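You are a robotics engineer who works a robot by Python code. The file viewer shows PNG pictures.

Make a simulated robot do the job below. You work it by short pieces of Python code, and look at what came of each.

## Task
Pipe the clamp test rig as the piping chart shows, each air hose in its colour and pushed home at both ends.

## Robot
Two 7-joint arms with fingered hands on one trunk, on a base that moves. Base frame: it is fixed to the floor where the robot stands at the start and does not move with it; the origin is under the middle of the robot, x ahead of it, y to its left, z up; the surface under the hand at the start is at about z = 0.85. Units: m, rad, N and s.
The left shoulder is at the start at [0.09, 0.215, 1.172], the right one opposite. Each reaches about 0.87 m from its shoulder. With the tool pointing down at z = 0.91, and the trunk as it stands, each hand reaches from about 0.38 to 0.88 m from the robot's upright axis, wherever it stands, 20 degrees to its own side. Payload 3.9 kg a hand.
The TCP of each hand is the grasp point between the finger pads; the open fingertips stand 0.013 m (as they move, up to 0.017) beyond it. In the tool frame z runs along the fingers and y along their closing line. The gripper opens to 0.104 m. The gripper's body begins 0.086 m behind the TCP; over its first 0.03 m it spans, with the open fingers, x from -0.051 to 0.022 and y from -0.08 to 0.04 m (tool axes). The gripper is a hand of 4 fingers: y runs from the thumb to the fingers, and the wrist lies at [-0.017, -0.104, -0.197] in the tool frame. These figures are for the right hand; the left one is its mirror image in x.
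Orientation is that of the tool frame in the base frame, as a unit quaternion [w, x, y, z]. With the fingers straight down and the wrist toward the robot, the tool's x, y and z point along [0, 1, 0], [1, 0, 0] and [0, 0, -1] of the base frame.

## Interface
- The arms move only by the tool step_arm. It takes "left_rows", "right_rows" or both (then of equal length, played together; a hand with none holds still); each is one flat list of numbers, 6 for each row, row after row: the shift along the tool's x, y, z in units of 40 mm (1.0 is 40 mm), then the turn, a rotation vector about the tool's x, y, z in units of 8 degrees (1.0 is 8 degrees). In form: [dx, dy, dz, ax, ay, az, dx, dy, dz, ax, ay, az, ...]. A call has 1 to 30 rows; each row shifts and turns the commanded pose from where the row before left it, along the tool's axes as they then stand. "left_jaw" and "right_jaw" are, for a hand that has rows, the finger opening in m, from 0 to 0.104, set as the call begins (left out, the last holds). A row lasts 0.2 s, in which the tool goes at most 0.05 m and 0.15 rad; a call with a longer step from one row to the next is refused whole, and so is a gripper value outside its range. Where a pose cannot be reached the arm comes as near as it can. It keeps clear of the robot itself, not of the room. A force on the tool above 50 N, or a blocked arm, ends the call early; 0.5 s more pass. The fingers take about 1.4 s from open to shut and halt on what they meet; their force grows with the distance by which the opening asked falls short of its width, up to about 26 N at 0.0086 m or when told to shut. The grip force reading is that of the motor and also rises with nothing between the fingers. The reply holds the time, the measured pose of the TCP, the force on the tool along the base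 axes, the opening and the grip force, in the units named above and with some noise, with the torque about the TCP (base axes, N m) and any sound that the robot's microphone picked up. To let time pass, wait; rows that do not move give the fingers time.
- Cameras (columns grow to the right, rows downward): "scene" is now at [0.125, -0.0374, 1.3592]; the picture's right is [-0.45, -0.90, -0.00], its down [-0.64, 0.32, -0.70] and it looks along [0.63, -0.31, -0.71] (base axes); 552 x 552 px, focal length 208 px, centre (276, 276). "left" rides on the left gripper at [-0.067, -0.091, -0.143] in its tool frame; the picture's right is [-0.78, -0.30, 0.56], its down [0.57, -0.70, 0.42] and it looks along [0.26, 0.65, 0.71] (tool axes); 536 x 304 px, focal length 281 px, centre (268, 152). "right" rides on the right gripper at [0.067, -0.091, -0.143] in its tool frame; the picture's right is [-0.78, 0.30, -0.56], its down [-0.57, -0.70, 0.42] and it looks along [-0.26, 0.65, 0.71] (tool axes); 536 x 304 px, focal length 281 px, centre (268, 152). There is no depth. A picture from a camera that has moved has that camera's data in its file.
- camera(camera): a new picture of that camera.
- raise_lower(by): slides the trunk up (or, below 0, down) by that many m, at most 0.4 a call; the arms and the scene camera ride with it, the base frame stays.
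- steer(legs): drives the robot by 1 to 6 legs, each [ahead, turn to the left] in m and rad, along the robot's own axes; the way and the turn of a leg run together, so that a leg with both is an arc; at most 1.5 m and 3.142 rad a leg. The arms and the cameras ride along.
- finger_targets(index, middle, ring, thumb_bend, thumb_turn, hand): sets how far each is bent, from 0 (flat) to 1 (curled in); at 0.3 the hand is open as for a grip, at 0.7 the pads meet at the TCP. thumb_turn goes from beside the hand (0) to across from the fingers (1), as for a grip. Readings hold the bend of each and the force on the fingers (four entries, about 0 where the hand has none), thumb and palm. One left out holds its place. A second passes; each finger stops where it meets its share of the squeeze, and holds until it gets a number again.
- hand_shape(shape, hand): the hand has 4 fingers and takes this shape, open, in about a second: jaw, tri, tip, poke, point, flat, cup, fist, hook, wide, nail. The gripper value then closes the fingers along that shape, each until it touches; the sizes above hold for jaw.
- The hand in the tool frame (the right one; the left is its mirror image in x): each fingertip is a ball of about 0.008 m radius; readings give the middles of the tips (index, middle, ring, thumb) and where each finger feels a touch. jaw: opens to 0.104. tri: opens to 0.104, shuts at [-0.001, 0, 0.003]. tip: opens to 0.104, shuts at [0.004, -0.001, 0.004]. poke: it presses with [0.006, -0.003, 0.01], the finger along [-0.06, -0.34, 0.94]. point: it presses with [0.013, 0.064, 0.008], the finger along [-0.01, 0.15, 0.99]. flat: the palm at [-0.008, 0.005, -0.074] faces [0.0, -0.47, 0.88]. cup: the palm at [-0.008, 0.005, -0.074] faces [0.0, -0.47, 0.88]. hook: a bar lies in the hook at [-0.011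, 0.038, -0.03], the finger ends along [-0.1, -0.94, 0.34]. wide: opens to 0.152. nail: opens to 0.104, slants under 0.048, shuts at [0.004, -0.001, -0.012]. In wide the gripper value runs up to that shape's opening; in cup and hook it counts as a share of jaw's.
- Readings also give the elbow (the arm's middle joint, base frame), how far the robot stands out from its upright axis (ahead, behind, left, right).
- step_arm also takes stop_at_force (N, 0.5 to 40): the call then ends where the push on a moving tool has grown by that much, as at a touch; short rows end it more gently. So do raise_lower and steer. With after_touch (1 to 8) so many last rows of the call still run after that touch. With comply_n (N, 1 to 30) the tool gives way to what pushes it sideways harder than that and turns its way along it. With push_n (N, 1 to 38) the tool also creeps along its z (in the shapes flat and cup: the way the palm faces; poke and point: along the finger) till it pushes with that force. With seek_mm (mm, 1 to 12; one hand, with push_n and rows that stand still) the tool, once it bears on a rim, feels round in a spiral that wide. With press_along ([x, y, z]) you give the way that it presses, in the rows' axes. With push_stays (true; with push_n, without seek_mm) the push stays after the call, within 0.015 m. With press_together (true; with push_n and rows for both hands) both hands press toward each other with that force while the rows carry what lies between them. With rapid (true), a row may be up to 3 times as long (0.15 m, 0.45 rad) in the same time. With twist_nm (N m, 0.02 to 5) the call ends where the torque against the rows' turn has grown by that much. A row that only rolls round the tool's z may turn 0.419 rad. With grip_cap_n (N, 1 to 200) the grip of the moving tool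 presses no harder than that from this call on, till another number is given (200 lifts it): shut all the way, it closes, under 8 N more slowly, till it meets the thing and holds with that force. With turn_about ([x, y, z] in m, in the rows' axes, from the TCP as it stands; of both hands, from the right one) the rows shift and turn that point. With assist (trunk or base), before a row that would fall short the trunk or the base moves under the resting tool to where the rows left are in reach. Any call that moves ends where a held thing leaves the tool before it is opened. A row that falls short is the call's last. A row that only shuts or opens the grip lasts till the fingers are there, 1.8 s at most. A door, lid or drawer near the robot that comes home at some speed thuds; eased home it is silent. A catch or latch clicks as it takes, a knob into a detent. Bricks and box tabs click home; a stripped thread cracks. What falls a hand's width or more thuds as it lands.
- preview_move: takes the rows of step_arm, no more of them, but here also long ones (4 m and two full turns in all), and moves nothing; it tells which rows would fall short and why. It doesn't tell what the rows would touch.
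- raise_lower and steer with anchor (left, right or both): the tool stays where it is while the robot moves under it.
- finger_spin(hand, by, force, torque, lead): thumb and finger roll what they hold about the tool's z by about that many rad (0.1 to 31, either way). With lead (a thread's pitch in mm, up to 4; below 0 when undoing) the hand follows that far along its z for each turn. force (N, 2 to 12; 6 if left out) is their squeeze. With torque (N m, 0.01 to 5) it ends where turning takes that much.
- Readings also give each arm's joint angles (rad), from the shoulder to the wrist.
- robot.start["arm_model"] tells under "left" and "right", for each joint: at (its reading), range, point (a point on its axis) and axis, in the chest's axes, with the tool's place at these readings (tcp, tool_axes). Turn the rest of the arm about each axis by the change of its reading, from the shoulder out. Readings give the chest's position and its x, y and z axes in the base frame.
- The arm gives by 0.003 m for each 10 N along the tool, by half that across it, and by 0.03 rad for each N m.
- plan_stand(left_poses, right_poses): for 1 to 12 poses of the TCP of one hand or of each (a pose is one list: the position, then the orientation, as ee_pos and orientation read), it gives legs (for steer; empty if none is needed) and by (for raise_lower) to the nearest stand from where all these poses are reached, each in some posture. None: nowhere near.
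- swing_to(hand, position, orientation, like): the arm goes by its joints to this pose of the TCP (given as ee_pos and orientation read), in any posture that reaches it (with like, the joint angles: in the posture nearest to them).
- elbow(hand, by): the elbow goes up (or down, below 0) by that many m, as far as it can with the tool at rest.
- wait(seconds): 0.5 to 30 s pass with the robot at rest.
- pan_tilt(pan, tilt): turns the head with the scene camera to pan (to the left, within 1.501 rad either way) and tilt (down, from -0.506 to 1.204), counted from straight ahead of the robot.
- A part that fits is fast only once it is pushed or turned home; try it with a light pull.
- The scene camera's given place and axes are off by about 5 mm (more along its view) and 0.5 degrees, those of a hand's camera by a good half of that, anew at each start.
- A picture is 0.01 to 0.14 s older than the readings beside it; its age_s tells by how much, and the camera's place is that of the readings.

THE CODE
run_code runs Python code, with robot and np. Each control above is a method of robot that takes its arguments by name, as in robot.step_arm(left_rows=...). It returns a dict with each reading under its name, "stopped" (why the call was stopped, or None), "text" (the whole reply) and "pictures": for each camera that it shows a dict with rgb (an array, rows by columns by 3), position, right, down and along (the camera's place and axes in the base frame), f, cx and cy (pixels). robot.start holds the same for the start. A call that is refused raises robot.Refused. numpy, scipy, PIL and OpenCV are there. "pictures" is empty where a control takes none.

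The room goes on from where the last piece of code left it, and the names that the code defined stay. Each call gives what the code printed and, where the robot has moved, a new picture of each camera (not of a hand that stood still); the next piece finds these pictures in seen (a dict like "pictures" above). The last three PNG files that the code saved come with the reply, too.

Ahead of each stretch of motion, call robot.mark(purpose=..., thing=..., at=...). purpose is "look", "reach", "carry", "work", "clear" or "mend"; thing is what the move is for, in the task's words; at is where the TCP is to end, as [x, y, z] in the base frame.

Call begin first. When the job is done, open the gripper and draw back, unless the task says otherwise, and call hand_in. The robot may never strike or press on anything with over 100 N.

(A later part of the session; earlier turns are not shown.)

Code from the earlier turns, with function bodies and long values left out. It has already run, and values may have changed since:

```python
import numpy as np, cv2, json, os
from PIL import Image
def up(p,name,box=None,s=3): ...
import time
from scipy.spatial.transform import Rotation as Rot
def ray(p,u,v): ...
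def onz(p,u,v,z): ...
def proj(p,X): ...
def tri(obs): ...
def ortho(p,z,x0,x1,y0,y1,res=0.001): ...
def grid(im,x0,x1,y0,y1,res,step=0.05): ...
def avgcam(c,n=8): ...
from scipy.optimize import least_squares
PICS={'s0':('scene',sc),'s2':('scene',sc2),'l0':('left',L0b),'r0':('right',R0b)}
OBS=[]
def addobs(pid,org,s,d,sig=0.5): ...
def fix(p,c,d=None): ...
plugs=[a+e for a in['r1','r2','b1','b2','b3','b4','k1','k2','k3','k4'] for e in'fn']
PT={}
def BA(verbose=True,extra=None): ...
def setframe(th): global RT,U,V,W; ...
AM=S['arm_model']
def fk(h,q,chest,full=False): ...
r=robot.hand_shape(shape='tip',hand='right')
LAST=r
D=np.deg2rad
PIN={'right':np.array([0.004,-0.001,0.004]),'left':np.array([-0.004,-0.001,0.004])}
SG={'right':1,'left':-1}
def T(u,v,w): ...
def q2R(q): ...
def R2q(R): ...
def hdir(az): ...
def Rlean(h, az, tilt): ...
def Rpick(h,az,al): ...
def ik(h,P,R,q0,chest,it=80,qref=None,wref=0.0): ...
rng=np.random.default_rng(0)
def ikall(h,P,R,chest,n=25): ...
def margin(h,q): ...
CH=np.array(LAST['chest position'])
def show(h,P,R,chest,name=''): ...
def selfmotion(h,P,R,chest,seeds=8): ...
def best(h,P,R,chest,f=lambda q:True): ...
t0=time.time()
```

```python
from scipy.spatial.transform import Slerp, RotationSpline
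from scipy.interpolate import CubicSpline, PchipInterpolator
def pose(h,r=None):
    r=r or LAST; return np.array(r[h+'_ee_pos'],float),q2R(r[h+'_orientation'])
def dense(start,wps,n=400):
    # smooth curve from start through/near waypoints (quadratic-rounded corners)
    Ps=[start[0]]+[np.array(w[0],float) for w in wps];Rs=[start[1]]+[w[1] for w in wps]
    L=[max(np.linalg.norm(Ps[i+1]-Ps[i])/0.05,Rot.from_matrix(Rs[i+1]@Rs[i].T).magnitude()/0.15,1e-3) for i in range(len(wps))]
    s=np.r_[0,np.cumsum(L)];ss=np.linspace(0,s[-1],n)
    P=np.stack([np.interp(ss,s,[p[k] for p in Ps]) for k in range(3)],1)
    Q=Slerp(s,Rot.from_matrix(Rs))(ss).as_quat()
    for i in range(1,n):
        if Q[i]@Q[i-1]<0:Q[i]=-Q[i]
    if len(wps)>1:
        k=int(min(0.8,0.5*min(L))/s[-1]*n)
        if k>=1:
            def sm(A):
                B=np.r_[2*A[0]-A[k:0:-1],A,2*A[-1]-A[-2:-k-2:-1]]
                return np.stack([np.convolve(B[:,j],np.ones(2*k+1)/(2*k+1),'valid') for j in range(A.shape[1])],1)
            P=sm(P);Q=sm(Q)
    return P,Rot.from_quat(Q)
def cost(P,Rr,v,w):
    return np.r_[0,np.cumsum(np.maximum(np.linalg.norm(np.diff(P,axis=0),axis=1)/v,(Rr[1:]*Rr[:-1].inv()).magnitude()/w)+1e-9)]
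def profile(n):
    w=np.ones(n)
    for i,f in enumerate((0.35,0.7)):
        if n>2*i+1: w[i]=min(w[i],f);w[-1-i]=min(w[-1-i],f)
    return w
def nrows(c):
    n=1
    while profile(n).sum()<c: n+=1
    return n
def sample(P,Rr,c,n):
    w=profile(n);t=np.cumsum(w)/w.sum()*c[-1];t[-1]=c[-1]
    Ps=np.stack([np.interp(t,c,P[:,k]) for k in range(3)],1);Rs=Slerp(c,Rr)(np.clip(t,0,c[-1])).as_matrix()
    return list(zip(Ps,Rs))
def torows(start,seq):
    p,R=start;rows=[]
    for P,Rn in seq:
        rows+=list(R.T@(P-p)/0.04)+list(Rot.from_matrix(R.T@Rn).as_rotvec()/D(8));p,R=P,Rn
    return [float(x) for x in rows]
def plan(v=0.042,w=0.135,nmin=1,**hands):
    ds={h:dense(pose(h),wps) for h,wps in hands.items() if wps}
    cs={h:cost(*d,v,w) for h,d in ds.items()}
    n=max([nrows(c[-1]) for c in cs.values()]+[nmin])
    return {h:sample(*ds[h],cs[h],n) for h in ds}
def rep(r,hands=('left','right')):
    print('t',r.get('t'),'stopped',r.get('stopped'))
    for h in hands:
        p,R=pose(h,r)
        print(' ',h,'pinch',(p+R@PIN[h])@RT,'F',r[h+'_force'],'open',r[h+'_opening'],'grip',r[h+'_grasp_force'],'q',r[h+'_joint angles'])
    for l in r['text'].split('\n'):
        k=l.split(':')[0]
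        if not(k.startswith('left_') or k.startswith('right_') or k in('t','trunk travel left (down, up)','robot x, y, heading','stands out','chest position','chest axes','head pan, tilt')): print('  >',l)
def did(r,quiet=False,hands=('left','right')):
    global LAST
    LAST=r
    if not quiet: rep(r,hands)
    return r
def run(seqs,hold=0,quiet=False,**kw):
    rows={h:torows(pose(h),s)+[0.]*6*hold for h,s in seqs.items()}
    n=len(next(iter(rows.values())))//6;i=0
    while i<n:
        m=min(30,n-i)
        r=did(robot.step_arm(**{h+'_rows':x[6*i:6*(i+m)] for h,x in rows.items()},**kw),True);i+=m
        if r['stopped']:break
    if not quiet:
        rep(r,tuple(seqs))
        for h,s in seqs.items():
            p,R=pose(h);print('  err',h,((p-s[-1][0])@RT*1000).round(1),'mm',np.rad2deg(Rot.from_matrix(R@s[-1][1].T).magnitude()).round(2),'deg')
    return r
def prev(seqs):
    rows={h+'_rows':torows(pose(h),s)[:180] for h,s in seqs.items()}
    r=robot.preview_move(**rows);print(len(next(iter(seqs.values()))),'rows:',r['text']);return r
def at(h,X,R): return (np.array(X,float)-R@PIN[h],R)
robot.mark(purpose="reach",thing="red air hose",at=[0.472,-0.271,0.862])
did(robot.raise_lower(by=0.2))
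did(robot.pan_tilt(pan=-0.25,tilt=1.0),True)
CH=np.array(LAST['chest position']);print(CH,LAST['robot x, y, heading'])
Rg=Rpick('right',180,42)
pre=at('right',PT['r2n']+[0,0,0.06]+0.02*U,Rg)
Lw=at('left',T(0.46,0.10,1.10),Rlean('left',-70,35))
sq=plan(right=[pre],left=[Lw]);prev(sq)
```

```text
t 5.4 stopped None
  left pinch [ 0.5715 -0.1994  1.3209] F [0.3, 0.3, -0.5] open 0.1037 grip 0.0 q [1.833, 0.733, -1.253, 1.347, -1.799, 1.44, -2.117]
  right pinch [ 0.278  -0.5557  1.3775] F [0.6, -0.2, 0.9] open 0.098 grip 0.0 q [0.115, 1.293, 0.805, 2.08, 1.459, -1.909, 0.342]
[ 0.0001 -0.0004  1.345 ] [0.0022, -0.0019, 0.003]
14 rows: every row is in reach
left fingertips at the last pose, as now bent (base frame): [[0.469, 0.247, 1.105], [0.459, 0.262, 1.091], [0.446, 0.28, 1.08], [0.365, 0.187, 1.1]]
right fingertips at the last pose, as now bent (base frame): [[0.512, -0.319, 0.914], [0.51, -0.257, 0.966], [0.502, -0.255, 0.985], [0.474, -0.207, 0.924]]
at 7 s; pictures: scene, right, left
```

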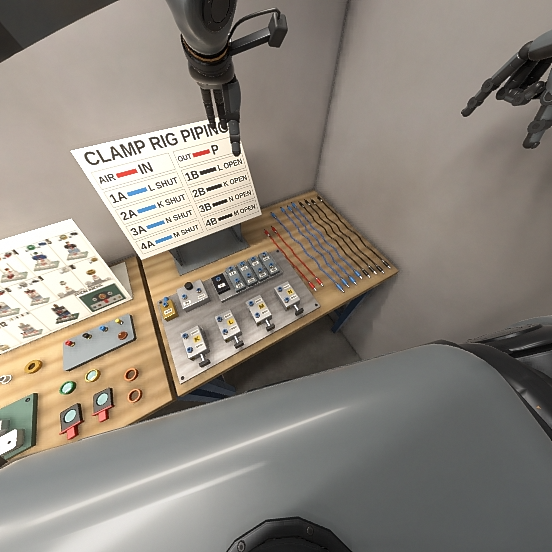

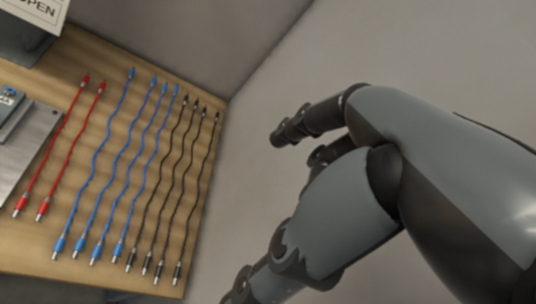

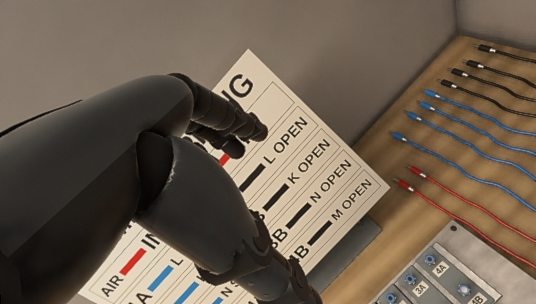

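```python
PICS['s3']=('scene',avgcam('scene'));PICS['l1']=('left',avgcam('left'));PICS['r1']=('right',avgcam('right'))
r=run(sq,right_jaw=0.026)
print(r['right_fingertips'],r['right_elbow'],r['left_elbow'],r['chest position'])
```

```text
t 11.5 stopped None
  right pinch [ 0.3942 -0.3975  0.9603] F [-0.6, -0.3, 0.8] open 0.0229 grip 0.0 q [1.058, 0.836, -1.491, 1.607, 1.117, -1.997, 1.995]
  left pinch [0.4696 0.0725 1.1223] F [0.8, 0.1, -0.2] open 0.1037 grip 0.1 q [-0.188, 1.538, 0.063, 2.508, -2.382, 1.016, -1.297]
  > left hand out of reach, approached as far as the arm can: row 12 (row 12: joint 4 at its end (1 is at the shoulder); short by 0.004 m and 0.017 rad)
  > left joints allow a turn about the tool's z of: [0.873, -5.411]
  > right joints allow a turn about the tool's z of: [1.047, -3.316]
  err right [-10.4 -13.   40.9] mm 7.49 deg
  err left [ 10.  -27.5  22.6] mm 4.93 deg
[[0.0087, 0.0197, 0.0045], [-0.0112, -0.0026, -0.0467], [-0.0301, -0.0073, -0.0539], [-0.0001, -0.0212, 0.003]] [0.3191, -0.3742, 1.274] [0.0767, 0.509, 1.3413] [-0.0003, -0.0005, 1.352]
at 12 s; pictures: scene, right, left
```

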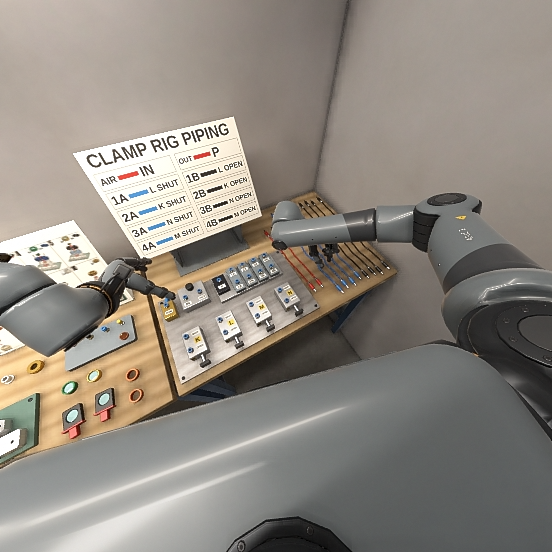

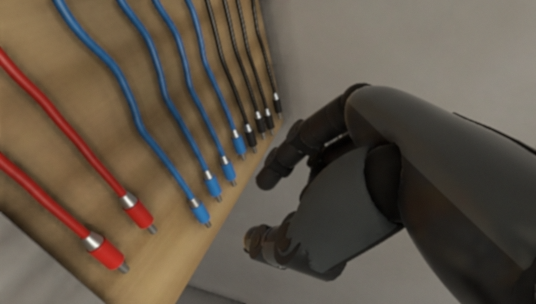

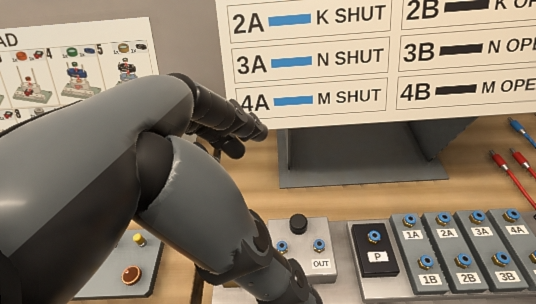

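```python
from scipy import ndimage as ndi
def snap(pid,c,n=6):
    p=avgcam(c,n);p.pop('all');PICS[pid]=(c,p);return fix(p,c)
r2=snap('r2','right');l2=snap('l2','left')
def findport(p,X,rad=0.0065):
    uv=proj(p,X);dist=np.linalg.norm(X-p['position']);r=rad*p['f']/((X-p['position'])@p['along'])
    H,Wd=p['rgb'].shape[:2];m=int(r*1.8+4)
    x0,y0=int(uv[0])-m,int(uv[1])-m
    if x0<0 or y0<0 or x0+2*m>Wd or y0+2*m>H: return None
    s=6;im=cv2.resize(p['rgb'][y0:y0+2*m,x0:x0+2*m].astype(np.float32),None,fx=s,fy=s,interpolation=cv2.INTER_CUBIC)
    b=im[...,2]-im[...,0]
    if b.max()<35: return None
    mk=b>0.5*np.percentile(b,98);lab,n=ndi.label(mk)
    k=1+np.argmax(ndi.sum(mk,lab,range(1,n+1)));mk=lab==k
    fill=ndi.binary_fill_holes(mk);hole=fill&~mk
    lab,n=ndi.label(hole)
    if n==0: return None
    hole=lab==1+np.argmax(ndi.sum(hole,lab,range(1,n+1)))
    if hole.sum()<0.1*np.pi*(r*s*0.55)**2: return None
    cy,cx=ndi.center_of_mass(hole)
    return np.array([x0+(cx+0.5)/s,y0+(cy+0.5)/s])
PORTS=['AIR','IN','OUT','P','1A','2A','3A','4A','1B','2B','3B','4B','KS','LS','MS','NS','KO','LO','MO','NO']
def autoports(pid,names=PORTS,sig=0.3,tol=5):
    c,p=PICS[pid];p=fix(p,c);got={}
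    for n in names:
        if (PT[n]-p['position'])@p['along']<0.03: continue
        uv=findport(p,PT[n])
        if uv is not None and np.linalg.norm(uv-proj(p,PT[n]))<tol:
            OBS[:]=[o for o in OBS if not(o[0]==pid and o[1]==n)]
            OBS.append((pid,n,uv[0],uv[1],sig));got[n]=(uv-proj(p,PT[n])).round(1)
    print(pid,got)
PLUG={'sl':(-0.0125,0.0125,0.007),'st':(0.0125,0.0265,0.003),'fe':(-0.0225,-0.0125,0.004)}
def cylpts(c,a,t0,t1,r,n=32):
    e1=np.cross(a,[0.3,0.5,0.81]);e1/=np.linalg.norm(e1);e2=np.cross(a,e1);ph=np.linspace(0,2*np.pi,n,endpoint=False)
    ring=r*(np.outer(np.cos(ph),e1)+np.outer(np.sin(ph),e2));return np.r_[c+a*t0+ring,c+a*t1+ring]
def hull(p,c,a,part):
    uv=proj(p,cylpts(c,a,*PLUG[part]));return uv[cv2.convexHull(uv.astype(np.float32),returnPoints=False)[:,0]]
def view(p,X,half=50,s=8,plugs=(),pts=(),gain=1.0,gamma=1.0):
    uv=proj(p,X) if len(X)==3 else X;x0,y0=int(uv[0])-half,int(uv[1])-half
    im=np.pad(p['rgb'],((600,600),(600,600),(0,0)))[y0+600:y0+600+2*half,x0+600:x0+600+2*half]
    im=(np.clip(im/255.*gain,0,1)**gamma*255).astype(np.uint8)
    im=cv2.resize(im,None,fx=s,fy=s,interpolation=cv2.INTER_CUBIC)
    for c,a in plugs:
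        for part in PLUG:
            h=((hull(p,c,a,part)-[x0,y0])*s*16-8).astype(np.int32);cv2.polylines(im,[h],True,(0,255,0),1,cv2.LINE_AA,4)
    for X in pts:
        q=((proj(p,X)-[x0,y0])*s).astype(int);cv2.drawMarker(im,tuple(int(v) for v in q),(255,255,0),cv2.MARKER_CROSS,9,1)
    cv2.putText(im,'%d,%d x%d'%(x0,y0,s),(4,14),0,0.5,(255,255,0),1)
    return im
def save(name,*ims):
    H=max(i.shape[0] for i in ims);Image.fromarray(np.hstack([np.pad(i,((0,H-i.shape[0]),(0,4),(0,0))) for i in ims])).save(name)
for pid in('l1','l2','l0'): autoports(pid)
save('a.png',view(r2,np.array([150,200]),100,6,[(PT[n],-U) for n in plugs if n[2]=='n']))
save('b.png',view(l2,np.array([400,220]),136,5,[(PT[n],U) for n in('r1f','r2f','b1f')],[PT[n] for n in PORTS[:12]]))
```

```text
l1 {'3A': array([-0.2, -0.9]), '4A': array([-0.4, -0.5])}
l2 {'IN': array([1., 2.]), 'OUT': array([1.3, 1.6]), 'P': array([2.9, 3.4]), '1A': array([0.9, 0.3]), '2A': array([ 1.4, -1.1]), '1B': array([1.2, 0.2]), '2B': array([ 1.2, -0.4]), '3B': array([ 0.8, -1.2])}
l0 {'2A': array([-0.1, -0.1]), '3A': array([-0.2, -0. ]), '4A': array([-0.1,  0.1]), '4B': array([0.1, 0.8])}
at 12 s; pictures: a.png, b.png
```

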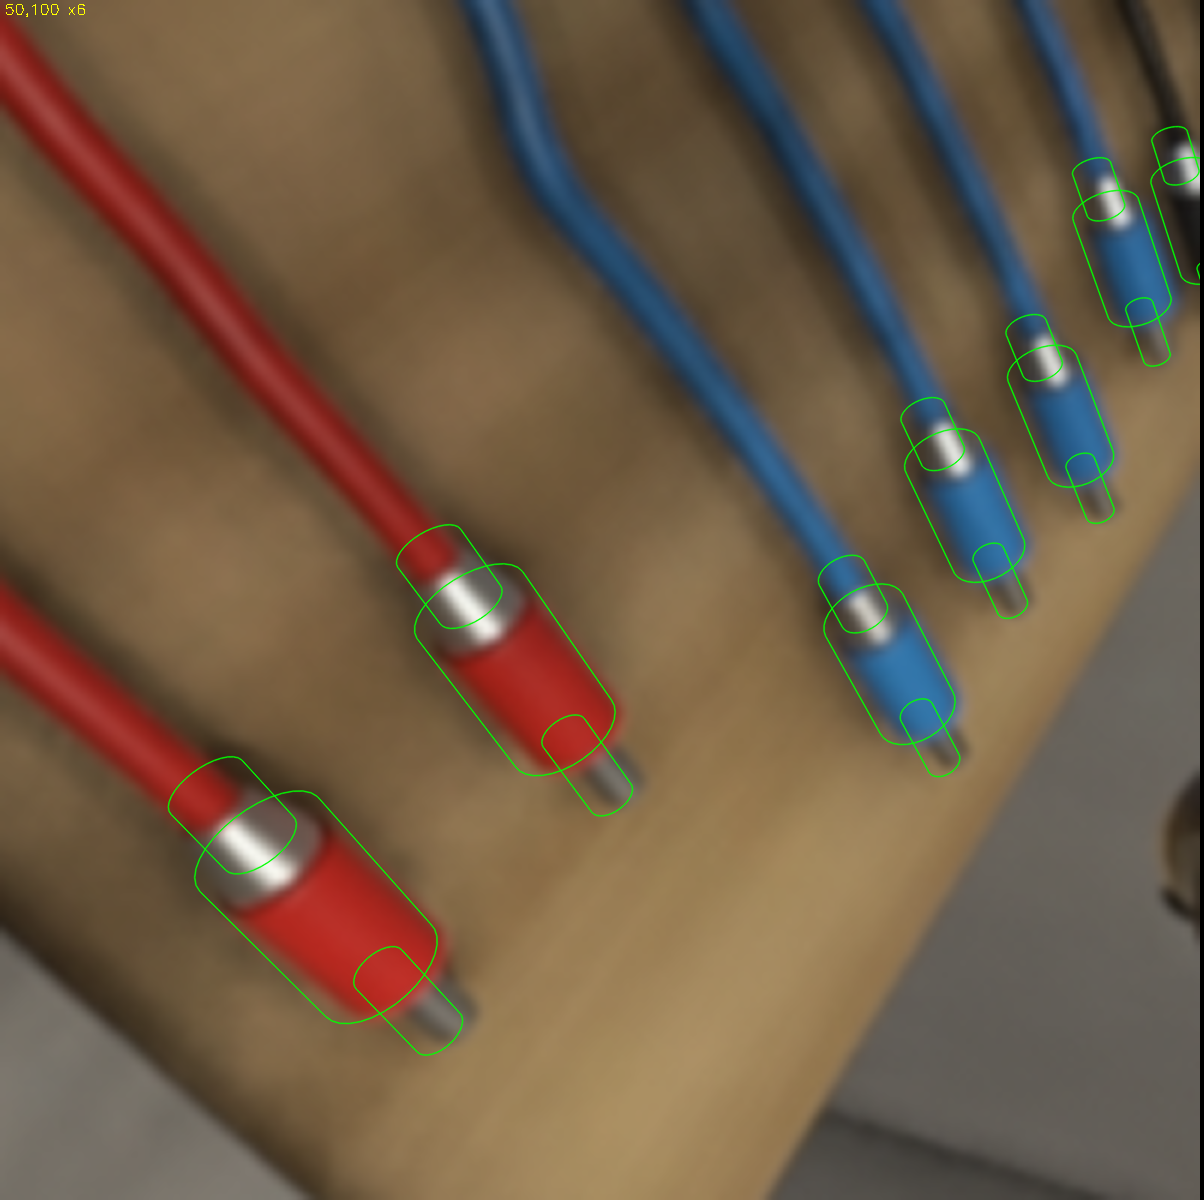

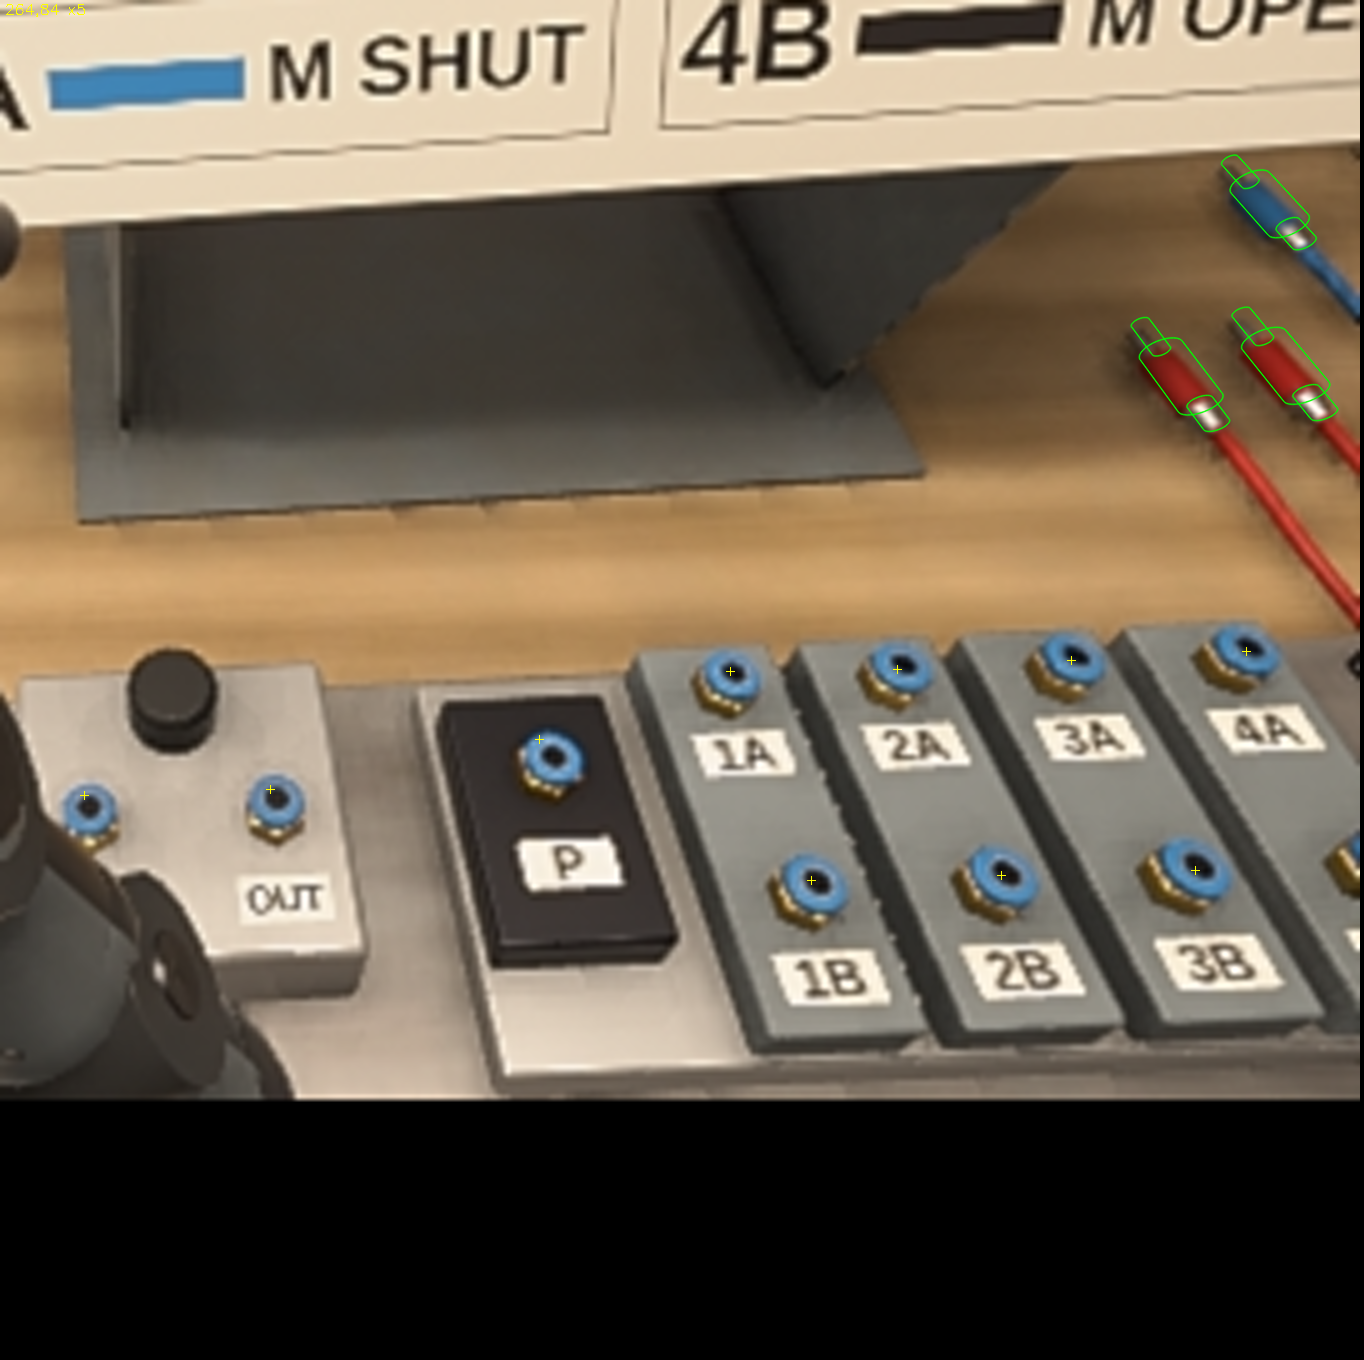

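```python
def conepts(c,a,t0,t1,r0,r1,n=28):
    e1=np.cross(a,[0.3,0.5,0.81]);e1/=np.linalg.norm(e1);e2=np.cross(a,e1);ph=np.linspace(0,2*np.pi,n,endpoint=False)
    ring=np.outer(np.cos(ph),e1)+np.outer(np.sin(ph),e2);return np.r_[c+a*t0+r0*ring,c+a*t1+r1*ring]
PLUG={'sl':(-0.0125,0.0125,0.006,0.006),'st':(0.0125,0.0265,0.003,0.003),'fe':(-0.0215,-0.0125,0.0035,0.005)}
def hull(p,c,a,part,G=None):
    uv=proj(p,conepts(c,a,*(G or PLUG)[part]));return uv[cv2.convexHull(uv.astype(np.float32),returnPoints=False)[:,0]]
def sdf(h,XY):
    e=np.roll(h,-1,0)-h;L=np.linalg.norm(e,axis=1);k=L>1e-6;n=np.c_[e[k,1],-e[k,0]]/L[k,None];h=h[k]
    if ((h.mean(0)-h[0])@n[0])>0:n=-n
    return (XY@n.T-(h*n).sum(1)).max(1)
from scipy.special import ndtr
BLUR={'right':1.1,'left':0.6,'scene':0.6}
def chroma(p,col):
    im=p['rgb'].astype(float)
    if col=='r': return (im[...,0]-1.35*im[...,1])
    if col=='b': return im[...,2]-0.8*im[...,0]
def fitsleeve(p,cam,c,a,col,free_dims=False):
    h=hull(p,c,a,'sl');lo=np.maximum(h.min(0).astype(int)-4,0);hi=np.minimum(h.max(0).astype(int)+5,p['rgb'].shape[1::-1])
    xs,ys=np.meshgrid(np.arange(lo[0],hi[0]),np.arange(lo[1],hi[1]));XY=np.c_[xs.ravel(),ys.ravel()]+0.5
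    f=chroma(p,col)[ys,xs].ravel();keep=(sdf(h,XY)<4)&(sdf(proj(p,conepts(c,a,-0.05,-0.018,0.006,0.006))[cv2.convexHull(proj(p,conepts(c,a,-0.05,-0.018,0.006,0.006)).astype(np.float32),returnPoints=False)[:,0]],XY)>0)
    XY=XY[keep];f=f[keep];rear=(p['position']-c)@a<0
    def res(x):
        G=dict(PLUG)
        if free_dims: G['sl']=(-0.0125,0.0125+x[3]*1e-3,0.006+x[2]*1e-3,0.006+x[2]*1e-3)
        m=ndtr(-sdf(hull(p,c,a,'sl',G)+x[:2],XY)/BLUR[cam])*ndtr(sdf(hull(p,c,a,'fe' if rear else 'st',G)+x[:2],XY)/BLUR[cam])
        A=np.c_[m,np.ones(len(m))];k=np.linalg.lstsq(A,f,rcond=None)[0];return A@k-f
    s=least_squares(res,np.zeros(4 if free_dims else 2)+0.01,diff_step=None,x_scale=1)
    return s.x
for pid,names in(('r2',['r1n','r2n','b1n','b2n','b3n','b4n']),('r0',['r2n','b1n','b2n','b3n','b4n']),('l0',['r1f','r2f','b1f']),('l2',['r1f','r2f'])):
    c,p=PICS[pid];p=fix(p,c)
    for n in names:
        a=-U if n[2]=='n' else U
        print(pid,n,fitsleeve(p,c,PT[n],a,n[0],True).round(2))
```

```text
r2 r1n [ 4.01  3.21 -0.03 -2.54]
r2 r2n [ 3.45  3.08  0.01 -2.75]
r2 b1n [ 2.27  1.54 -0.38 -1.55]
r2 b2n [ 2.    0.85 -0.25 -0.78]
r2 b3n [ 1.71  0.71 -0.37 -0.66]
r2 b4n [ 2.18  0.83 -0.15 -0.91]
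r0 r2n [-1.02  1.58  0.34 -5.26]
r0 b1n [-0.64  1.17  0.08 -2.43]
r0 b2n [-0.46  1.11  0.18 -2.5 ]
r0 b3n [-0.45  0.71  0.11 -2.11]
r0 b4n [-0.62  0.97  0.17 -1.97]
l0 r1f [ 0.89  0.5   0.   -1.9 ]
l0 r2f [ 0.91  0.64  0.01 -1.62]
l0 b1f [1.44 0.74 0.07 0.19]
l2 r1f [-0.67  1.18 -0.16 -1.94]
l2 r2f [-0.98  1.18 -0.17 -1.64]
at 12 s; pictures: none, as the robot has not moved
```

```python
PLUG={'sl':(-0.0115,0.0115,0.006,0.006),'st':(0.0115,0.026,0.003,0.003),'fe':(-0.0205,-0.0115,0.0035,0.0052)}
def autoplugs(pid,names,sig=0.35):
    c,p=PICS[pid];p=fix(p,c);got={}
    for n in names:
        a=-U if n[2]=='n' else U
        d=fitsleeve(p,c,PT[n],a,n[0]);uv=proj(p,PT[n])+d;got[n]=d.round(1)
        OBS[:]=[o for o in OBS if not(o[0]==pid and o[1]==n)];OBS.append((pid,n,uv[0],uv[1],sig))
    print(pid,got)
def struct(X,cal):
    out=[]
    def line(ns):
        P=np.array([X[n] for n in ns]);out.append(((P[:-2]-2*P[1:-1]+P[2:])[:,:2]/0.0002).ravel())
    for ns in(['1A','2A','3A','4A'],['1B','2B','3B','4B'],['KS','LS','MS','NS'],['KO','LO','MO','NO']): line(ns)
    out.append(((X['1A']-X['1B'])-(X['4A']-X['4B']))[:2]/0.0002);out.append(((X['KS']-X['KO'])-(X['NS']-X['NO']))[:2]/0.0002)
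    d=X['KO']-X['NO'];d=d/np.linalg.norm(d)
    out.append(np.array([(X['KS']-X['KO'])@d,(X['1A']-X['1B'])@d,np.cross(X['1A']-X['4A'],d)[2],np.cross(X['IN']-X['OUT'],d)[2]])/0.0002)
    return np.concatenate(out)
for it in range(2):
    autoplugs('r2',['r1n','r2n','b1n','b2n','b3n','b4n']);autoplugs('r0',['r2n','b1n','b2n','b3n','b4n']);autoplugs('r1',['r1n','r2n','b1n','b2n','b3n','b4n'],0.5)
    autoplugs('l0',['r1f','r2f','b1f','b2f','b3f','b4f']);autoplugs('l2',['r1f','r2f','b1f']);autoplugs('l1',['r1f','r2f','b1f','b2f','b3f','b4f'],0.5)
    BA(it==1,struct)
for n in PORTS+[n for n in plugs if n[2]=='n']+['tFR']: print(n,PT[n]@RT)
r2=fix(PICS['r2'][1],'right')
save('a.png',view(r2,np.array([150,200]),100,6,[(PT[n],-U) for n in plugs if n[2]=='n']))
save('b.png',view(seen['scene'],np.array([310,240]),70,8))
```

```text
r2 {'r1n': array([2.9, 2. ]), 'r2n': array([2.5, 1.8]), 'b1n': array([1.9, 0.9]), 'b2n': array([1.8, 0.5]), 'b3n': array([1.6, 0.4]), 'b4n': array([2.1, 0.5])}
r0 {'r2n': array([-0.4,  0.6]), 'b1n': array([-0.4,  0.7]), 'b2n': array([-0.2,  0.6]), 'b3n': array([-0.3,  0.3]), 'b4n': array([-0.5,  0.6])}
r1 {'r1n': array([1.2, 0.3]), 'r2n': array([1.1, 0.1]), 'b1n': array([0.9, 0.2]), 'b2n': array([0.9, 0.1]), 'b3n': array([ 0.8, -0.1]), 'b4n': array([0.5, 0.2])}
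l0 {'r1f': array([1.4, 0.8]), 'r2f': array([1.4, 0.9]), 'b1f': array([1.4, 0.7]), 'b2f': array([1.1, 0.5]), 'b3f': array([1. , 0.3]), 'b4f': array([0.9, 0.3])}
l2 {'r1f': array([-0.3,  1.7]), 'r2f': array([-0.7,  1.6]), 'b1f': array([-0.3,  1.8])}
l1 {'r1f': array([0.6, 0.1]), 'r2f': array([0.5, 0.2]), 'b1f': array([0.8, 0.5]), 'b2f': array([0.6, 0.5]), 'b3f': array([0.3, 0.2]), 'b4f': array([0.3, 0.2])}
r2 {'r1n': array([ 0.2, -0.1]), 'r2n': array([ 0.1, -0.2]), 'b1n': array([-0. , -0.3]), 'b2n': array([-0. , -0.4]), 'b3n': array([-0.1, -0.4]), 'b4n': array([ 0.3, -0.5])}
r0 {'r2n': array([-0.4,  0.2]), 'b1n': array([-0.5,  0.2]), 'b2n': array([-0.6,  0.3]), 'b3n': array([-0.5,  0.1]), 'b4n': array([-0.7,  0.2])}
r1 {'r1n': array([0.6, 0.2]), 'r2n': array([0.5, 0. ]), 'b1n': array([0.4, 0.1]), 'b2n': array([0.2, 0.2]), 'b3n': array([0.2, 0.1]), 'b4n': array([0. , 0.2])}
l0 {'r1f': array([0.3, 0.3]), 'r2f': array([0.3, 0.3]), 'b1f': array([0.2, 0.2]), 'b2f': array([0.2, 0.2]), 'b3f': array([0.2, 0.3]), 'b4f': array([0.2, 0.3])}
l2 {'r1f': array([-0.5,  0.4]), 'r2f': array([-0.6,  0.4]), 'b1f': array([-0.4,  0.4])}
l1 {'r1f': array([ 0.1, -0.6]), 'r2f': array([ 0.1, -0.6]), 'b1f': array([ 0.1, -0.4]), 'b2f': array([ 0.2, -0.2]), 'b3f': array([ 0. , -0.3]), 'b4f': array([ 0.1, -0.3])}
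s0 rms 0.23 []
s2 rms 0.24 []
l0 rms 0.16 []
r0 rms 0.29 []
l1 rms 0.1 []
r1 rms 0.14 []
r2 rms 0.15 []
l2 rms 0.17 []
{'scene': array([-0.0049, -0.0033, -0.0029, -0.0172,  0.0004, -0.0017]), 'left': array([-0.0001,  0.0026,  0.0023,  0.0023,  0.0054,  0.0005]), 'right': array([ 0.0015,  0.0001, -0.0001,  0.003 ,  0.0001, -0.0004])}
AIR [0.5473 0.14   0.9042]
IN [0.538  0.0732 0.9112]
OUT [0.5379 0.023  0.9112]
P [ 0.5455 -0.0521  0.9125]
1A [ 0.5684 -0.1079  0.911 ]
2A [ 0.5683 -0.1539  0.911 ]
3A [ 0.5682 -0.2     0.911 ]
4A [ 0.5682 -0.2462  0.911 ]
1B [ 0.5101 -0.1079  0.911 ]
2B [ 0.5101 -0.154   0.911 ]
3B [ 0.51   -0.2002  0.911 ]
4B [ 0.5099 -0.2462  0.9109]
KS [0.406  0.1102 0.9129]
LS [ 0.4058 -0.0015  0.9129]
MS [ 0.4056 -0.1131  0.9128]
NS [ 0.4053 -0.2247  0.9128]
KO [0.3593 0.1102 0.9129]
LO [ 0.3591 -0.0014  0.9128]
MO [ 0.3588 -0.1131  0.9128]
NO [ 0.3586 -0.2247  0.9128]
r1n [ 0.3807 -0.3504  0.8605]
r2n [ 0.3824 -0.3849  0.8605]
b1n [ 0.3248 -0.4367  0.8604]
b2n [ 0.3329 -0.4677  0.8604]
b3n [ 0.3259 -0.5004  0.8604]
b4n [ 0.3378 -0.536   0.8605]
k1n [ 0.3266 -0.5663  0.8604]
k2n [ 0.3264 -0.5996  0.8604]
k3n [ 0.314  -0.6278  0.8604]
k4n [ 0.3195 -0.667   0.8604]
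tFR [ 0.27   -0.694   0.8528]
at 12 s; pictures: a.png, b.png
```

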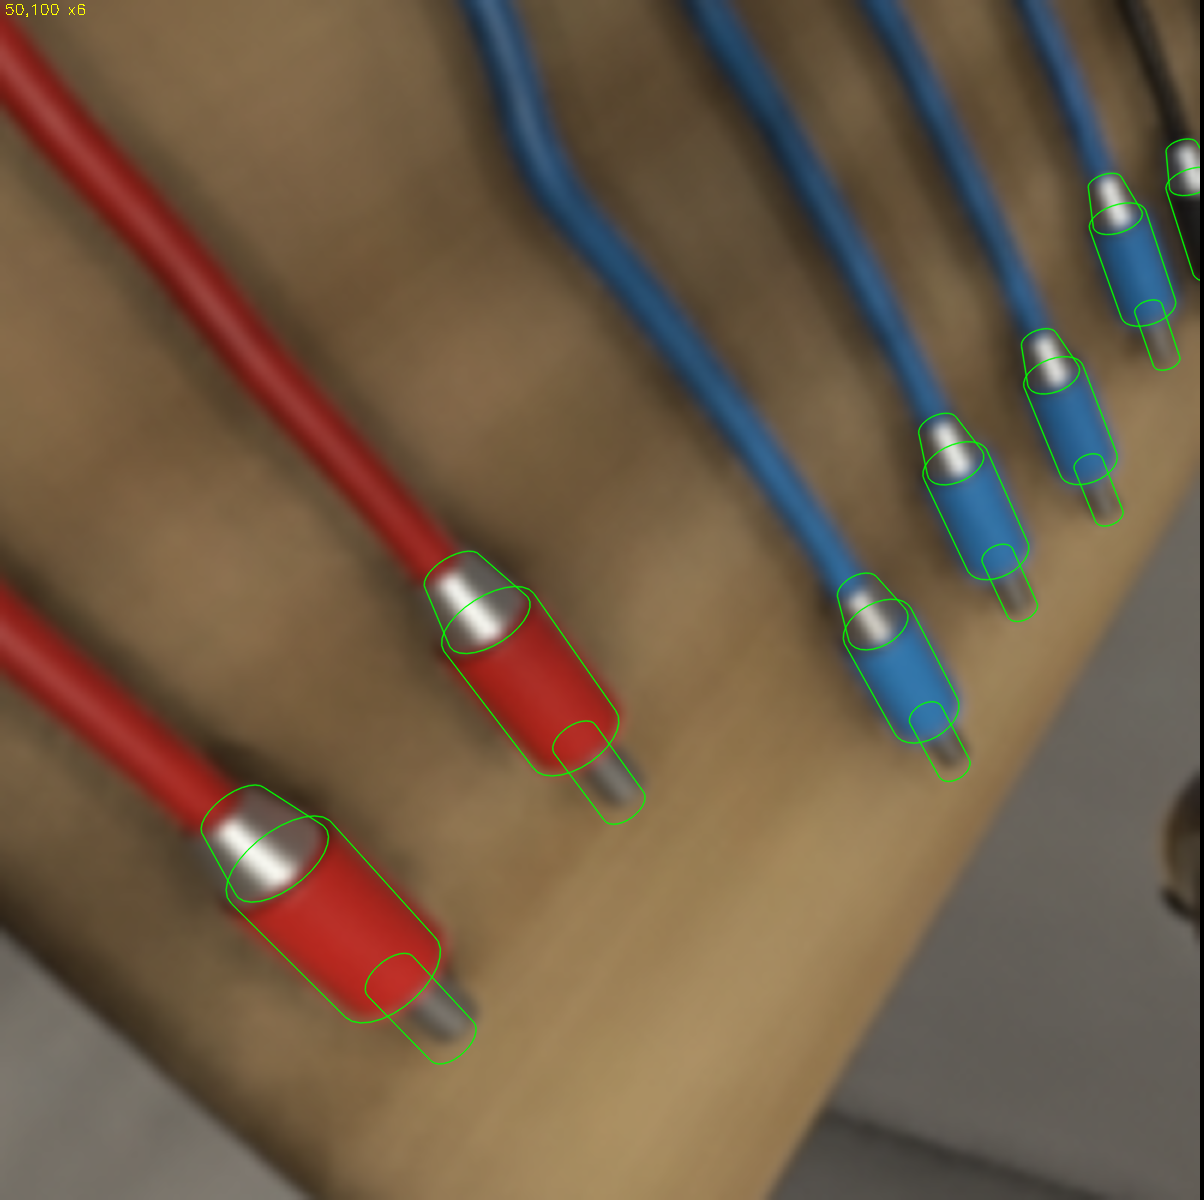

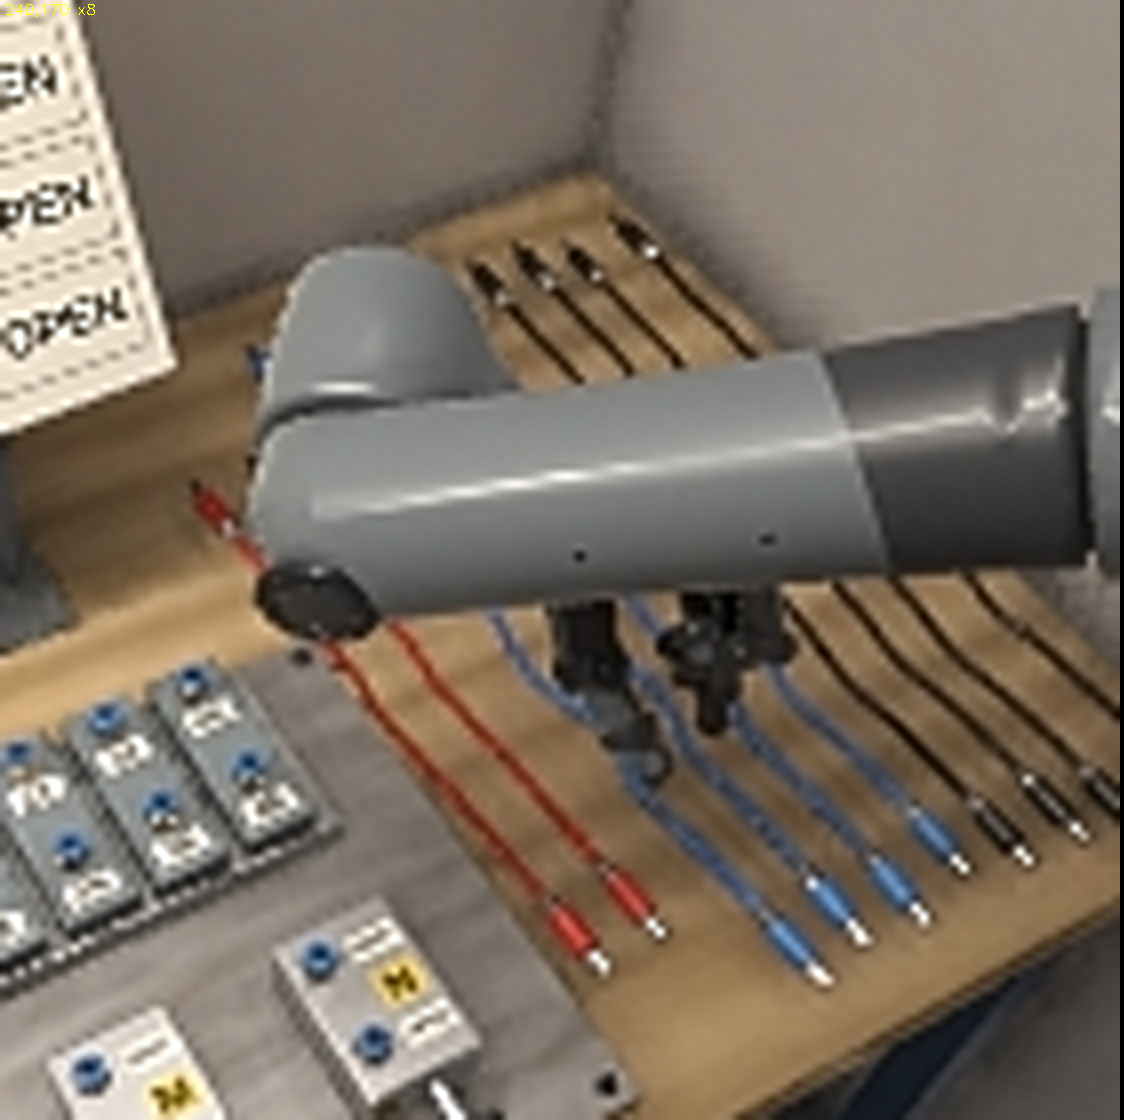

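```python
SK=16
PIN={'right':np.array([0.004,0,0.0037]),'left':np.array([-0.004,0,0.0037])}
def Rz(a): return Rot.from_rotvec([0,0,D(a)]).as_matrix()
def RL(h,az,b): return Rlean(h,az,b)@Rz(SK*SG[h])
def RP(h,az,al): return Rpick(h,az,al)@Rz(SK*SG[h])
PLUG['st']=(0.0115,0.025,0.003,0.003)
Rg=RP('right',180,40)
G=PT['r2n']+0.003*U+0.002*W
CH=np.array(LAST['chest position'])
print(ik('right',*at('right',G,Rg),LAST['right_joint angles'],CH), best('right',*at('right',G,Rg),CH,lambda q:q[5]<0))
sq=plan(right=[at('right',G+0.035*W,Rg),at('right',G+0.010*W,Rg)],v=0.03)
p=prev(sq)
if 'every row' in p['text']:
    r=run(sq,right_jaw=0.026);print(r['right_fingertips'],r['chest position'])
    r3=snap('r3','right')
    save('a.png',view(r3,PT['r2n'],70,7,[(PT[n],-U) for n in('r1n','r2n')],gamma=0.7))
```

```text
(array([ 1.0123,  0.4551, -1.6549,  1.0203,  1.2478, -1.9496,  2.2321]), np.float64(1.8736624454433832e-06)) [ 1.2843  0.3564 -2.1735  1.0216  1.7578 -1.6904  2.2529]
6 rows: every row is in reach
right fingertips at the last pose, as now bent (base frame): [[0.476, -0.292, 0.87], [0.491, -0.259, 0.918], [0.481, -0.252, 0.935], [0.468, -0.25, 0.87]]
t 13.2 stopped None
  right pinch [ 0.3842 -0.3845  0.8712] F [0.3, -0.1, -0.3] open 0.0229 grip 0.0 q [1.152, 0.489, -1.854, 1.114, 1.468, -1.864, 2.29]
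  > right joints allow a turn about the tool's z of: [0.349, -3.142]
  err right [-1.2  0.5 -1.3] mm 0.23 deg
[[0.0087, 0.0197, 0.0045], [-0.0112, -0.0026, -0.0467], [-0.0301, -0.0073, -0.0539], [-0.0001, -0.0212, 0.003]] [0.0005, -0.0003, 1.3482]
at 13 s; pictures: scene, right, a.png
```

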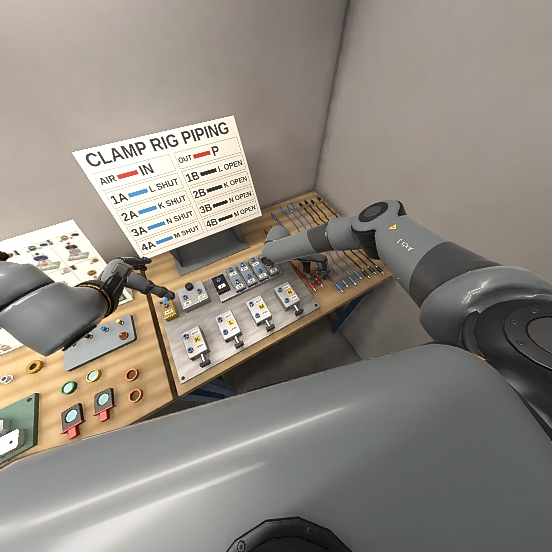

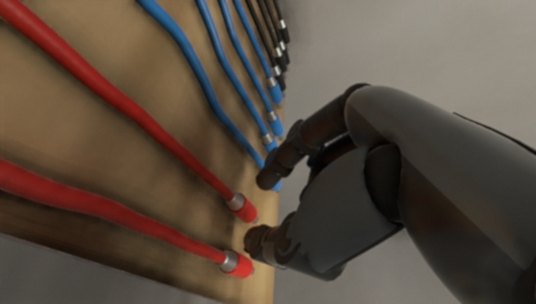

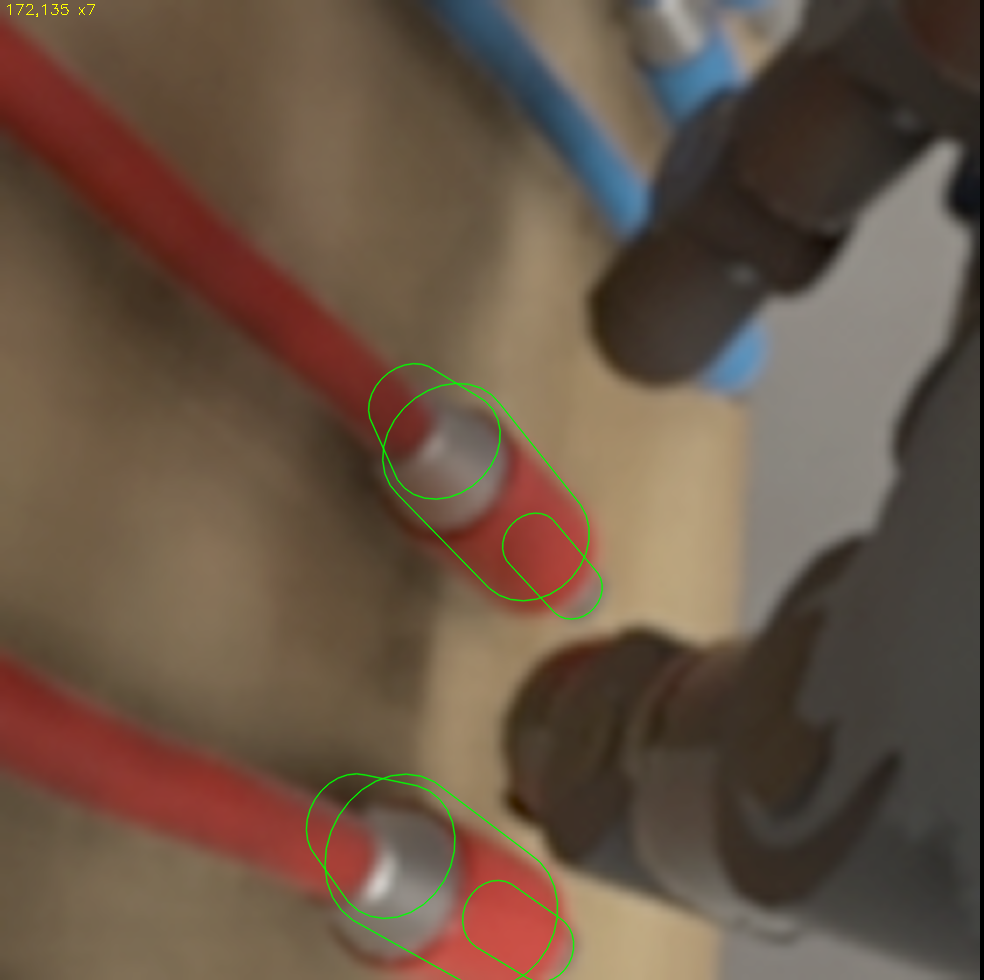

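```python
def shift(h,d,n,hold=0,**kw):
    p,R=pose(h);row=list(R.T@np.array(d,float)/n/0.04)+[0,0,0]
    return did(robot.step_arm(**{h+'_rows':[float(x) for x in row*n+[0]*6*hold]},**kw),hands=(h,))
r=shift('right',-0.013*W+0.001*U,11,stop_at_force=2)
print(r['text'])
```

```text
t 15.7 stopped stopped in row 10 (right hand): the force on the tool changed by as much as was asked; the commanded pose now lies on the row's line, as far along as the tool got
  right pinch [ 0.3866 -0.387   0.8609] F [-0.6, 0.7, 1.1] open 0.024 grip 0.0 q [1.131, 0.456, -1.855, 1.049, 1.454, -1.85, 2.264]
  > right joints allow a turn about the tool's z of: [0.349, -3.142]
  > stopped in row 10 (right hand): the force on the tool changed by as much as was asked; the commanded pose now lies on the row's line, as far along as the tool got
t: 15.7
left_ee_pos: [0.4324, 0.1978, 1.1235]
left_orientation: [0.239, 0.469, 0.84, -0.127]
left_force: [-0.2, -0.1, -0.1]
left_wrist_torque: [0.04, 0.0, -0.01]
left_opening: 0.1037
left_grasp_force: 0.1
left_shape: jaw
left_bend: [0.3, 0.3, 0.3, 0.3, 0.98]
left_finger forces: [0.1, 0.0, 0.1, 0.0, 0.1, 0.0]
left_fingertips: [[-0.0116, 0.0591, 0.0035], [0.0107, 0.0601, 0.0042], [0.0349, 0.0601, 0.0002], [-0.0003, -0.0604, 0.0012]]
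left_joint angles: [-0.19, 1.545, 0.075, 2.51, -2.37, 1.018, -1.297]
left_elbow: [0.0776, 0.5112, 1.3388]
right_ee_pos: [0.4736, -0.2714, 0.8662]
right_orientation: [0.09, 0.94, -0.007, -0.329]
right_force: [-0.6, 0.7, 1.1]
right_wrist_torque: [0.02, 0.02, 0.01]
right_opening: 0.024
right_grasp_force: 0.0
right_shape: tip
right_bend: [0.6, 0.93, 0.95, 0.6, 1.0]
right_finger forces: [0.0, 0.0, 0.1, 0.0, 1.1, 0.1]
right_fingertips: [[0.0087, 0.0197, 0.0045], [-0.0112, -0.0026, -0.0467], [-0.0301, -0.0073, -0.0539], [-0.0014, -0.0227, 0.0022]]
right_touch: [-, -, -, [0.0031, -0.0247, 0.0138]]
right_joint angles: [1.131, 0.456, -1.855, 1.049, 1.454, -1.85, 2.264]
right_elbow: [0.3473, -0.2753, 1.2411]
right joints allow a turn about the tool's z of: [0.349, -3.142]
trunk travel left (down, up): [-0.801, 0.139]
robot x, y, heading: [0.0022, -0.0019, 0.003]
stands out: [0.64, 0.243, 0.581, 0.355]
chest position: [0.0005, -0.0005, 1.3482]
chest axes: [[1.0, 0.0, -0.0001], [0.0, 1.0, 0.0001], [0.0001, -0.0001, 1.0]]
head pan, tilt: [-0.248, 0.998]
stopped in row 10 (right hand): the force on the tool changed by as much as was asked; the commanded pose now lies on the row's line, as far along as the tool got
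at 16 s; pictures: scene, right
```

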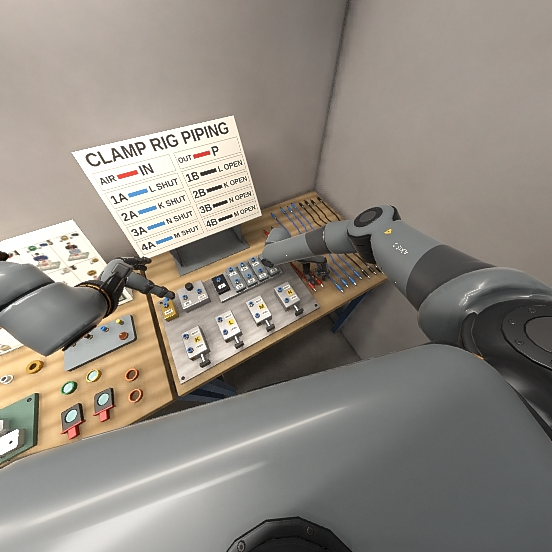

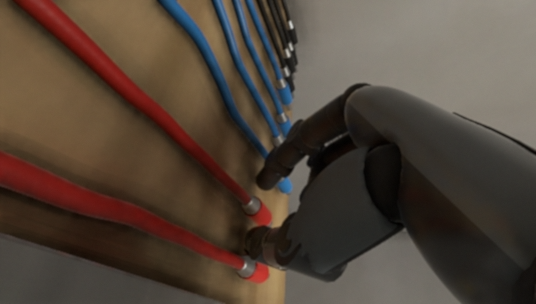

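```python
p,R=pose('right');print('touch',(p+R@np.array(LAST['right_touch'][3]))@RT if not isinstance(LAST['right_touch'],str) else LAST['right_touch'])
r=shift('right',0.0008*W+0.0018*V,1,hold=4,right_jaw=0.0)
def fing(h,r=None):
    r=r or LAST
    for k in('_bend','_finger forces','_fingertips','_touch','_wrist_torque'): print('  ',h+k,r.get(h+k))
fing('right')
r4=snap('r4','right')
save('a.png',view(r4,PT['r2n'],70,7,[(PT[n],-U) for n in('r2n',)],gamma=0.7))
```

```text
touch [ 0.3847 -0.363   0.8494]
t 17.7 stopped stopped in row 5 (right hand): the held thing left the tool; the commanded pose is now the measured one
  right pinch [ 0.3857 -0.3832  0.8619] F [0.6, 0.3, 1.0] open 0.0 grip 21.3 q [1.133, 0.454, -1.855, 1.058, 1.456, -1.855, 2.274]
  > right joints allow a turn about the tool's z of: [0.349, -3.142]
  > stopped in row 5 (right hand): the held thing left the tool; the commanded pose is now the measured one
   right_bend [0.72, 0.93, 0.95, 0.7, 1.0]
   right_finger forces [0.0, 0.1, 0.0, 0.0, 0.0, 0.0]
   right_fingertips [[0.0067, 0.0006, 0.0013], [-0.0112, -0.0026, -0.0467], [-0.0301, -0.0073, -0.0539], [-0.0037, 0.0004, 0.0003]]
   right_touch None
   right_wrist_torque [-0.03, -0.01, -0.01]
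at 18 s; pictures: scene, right, a.png
```

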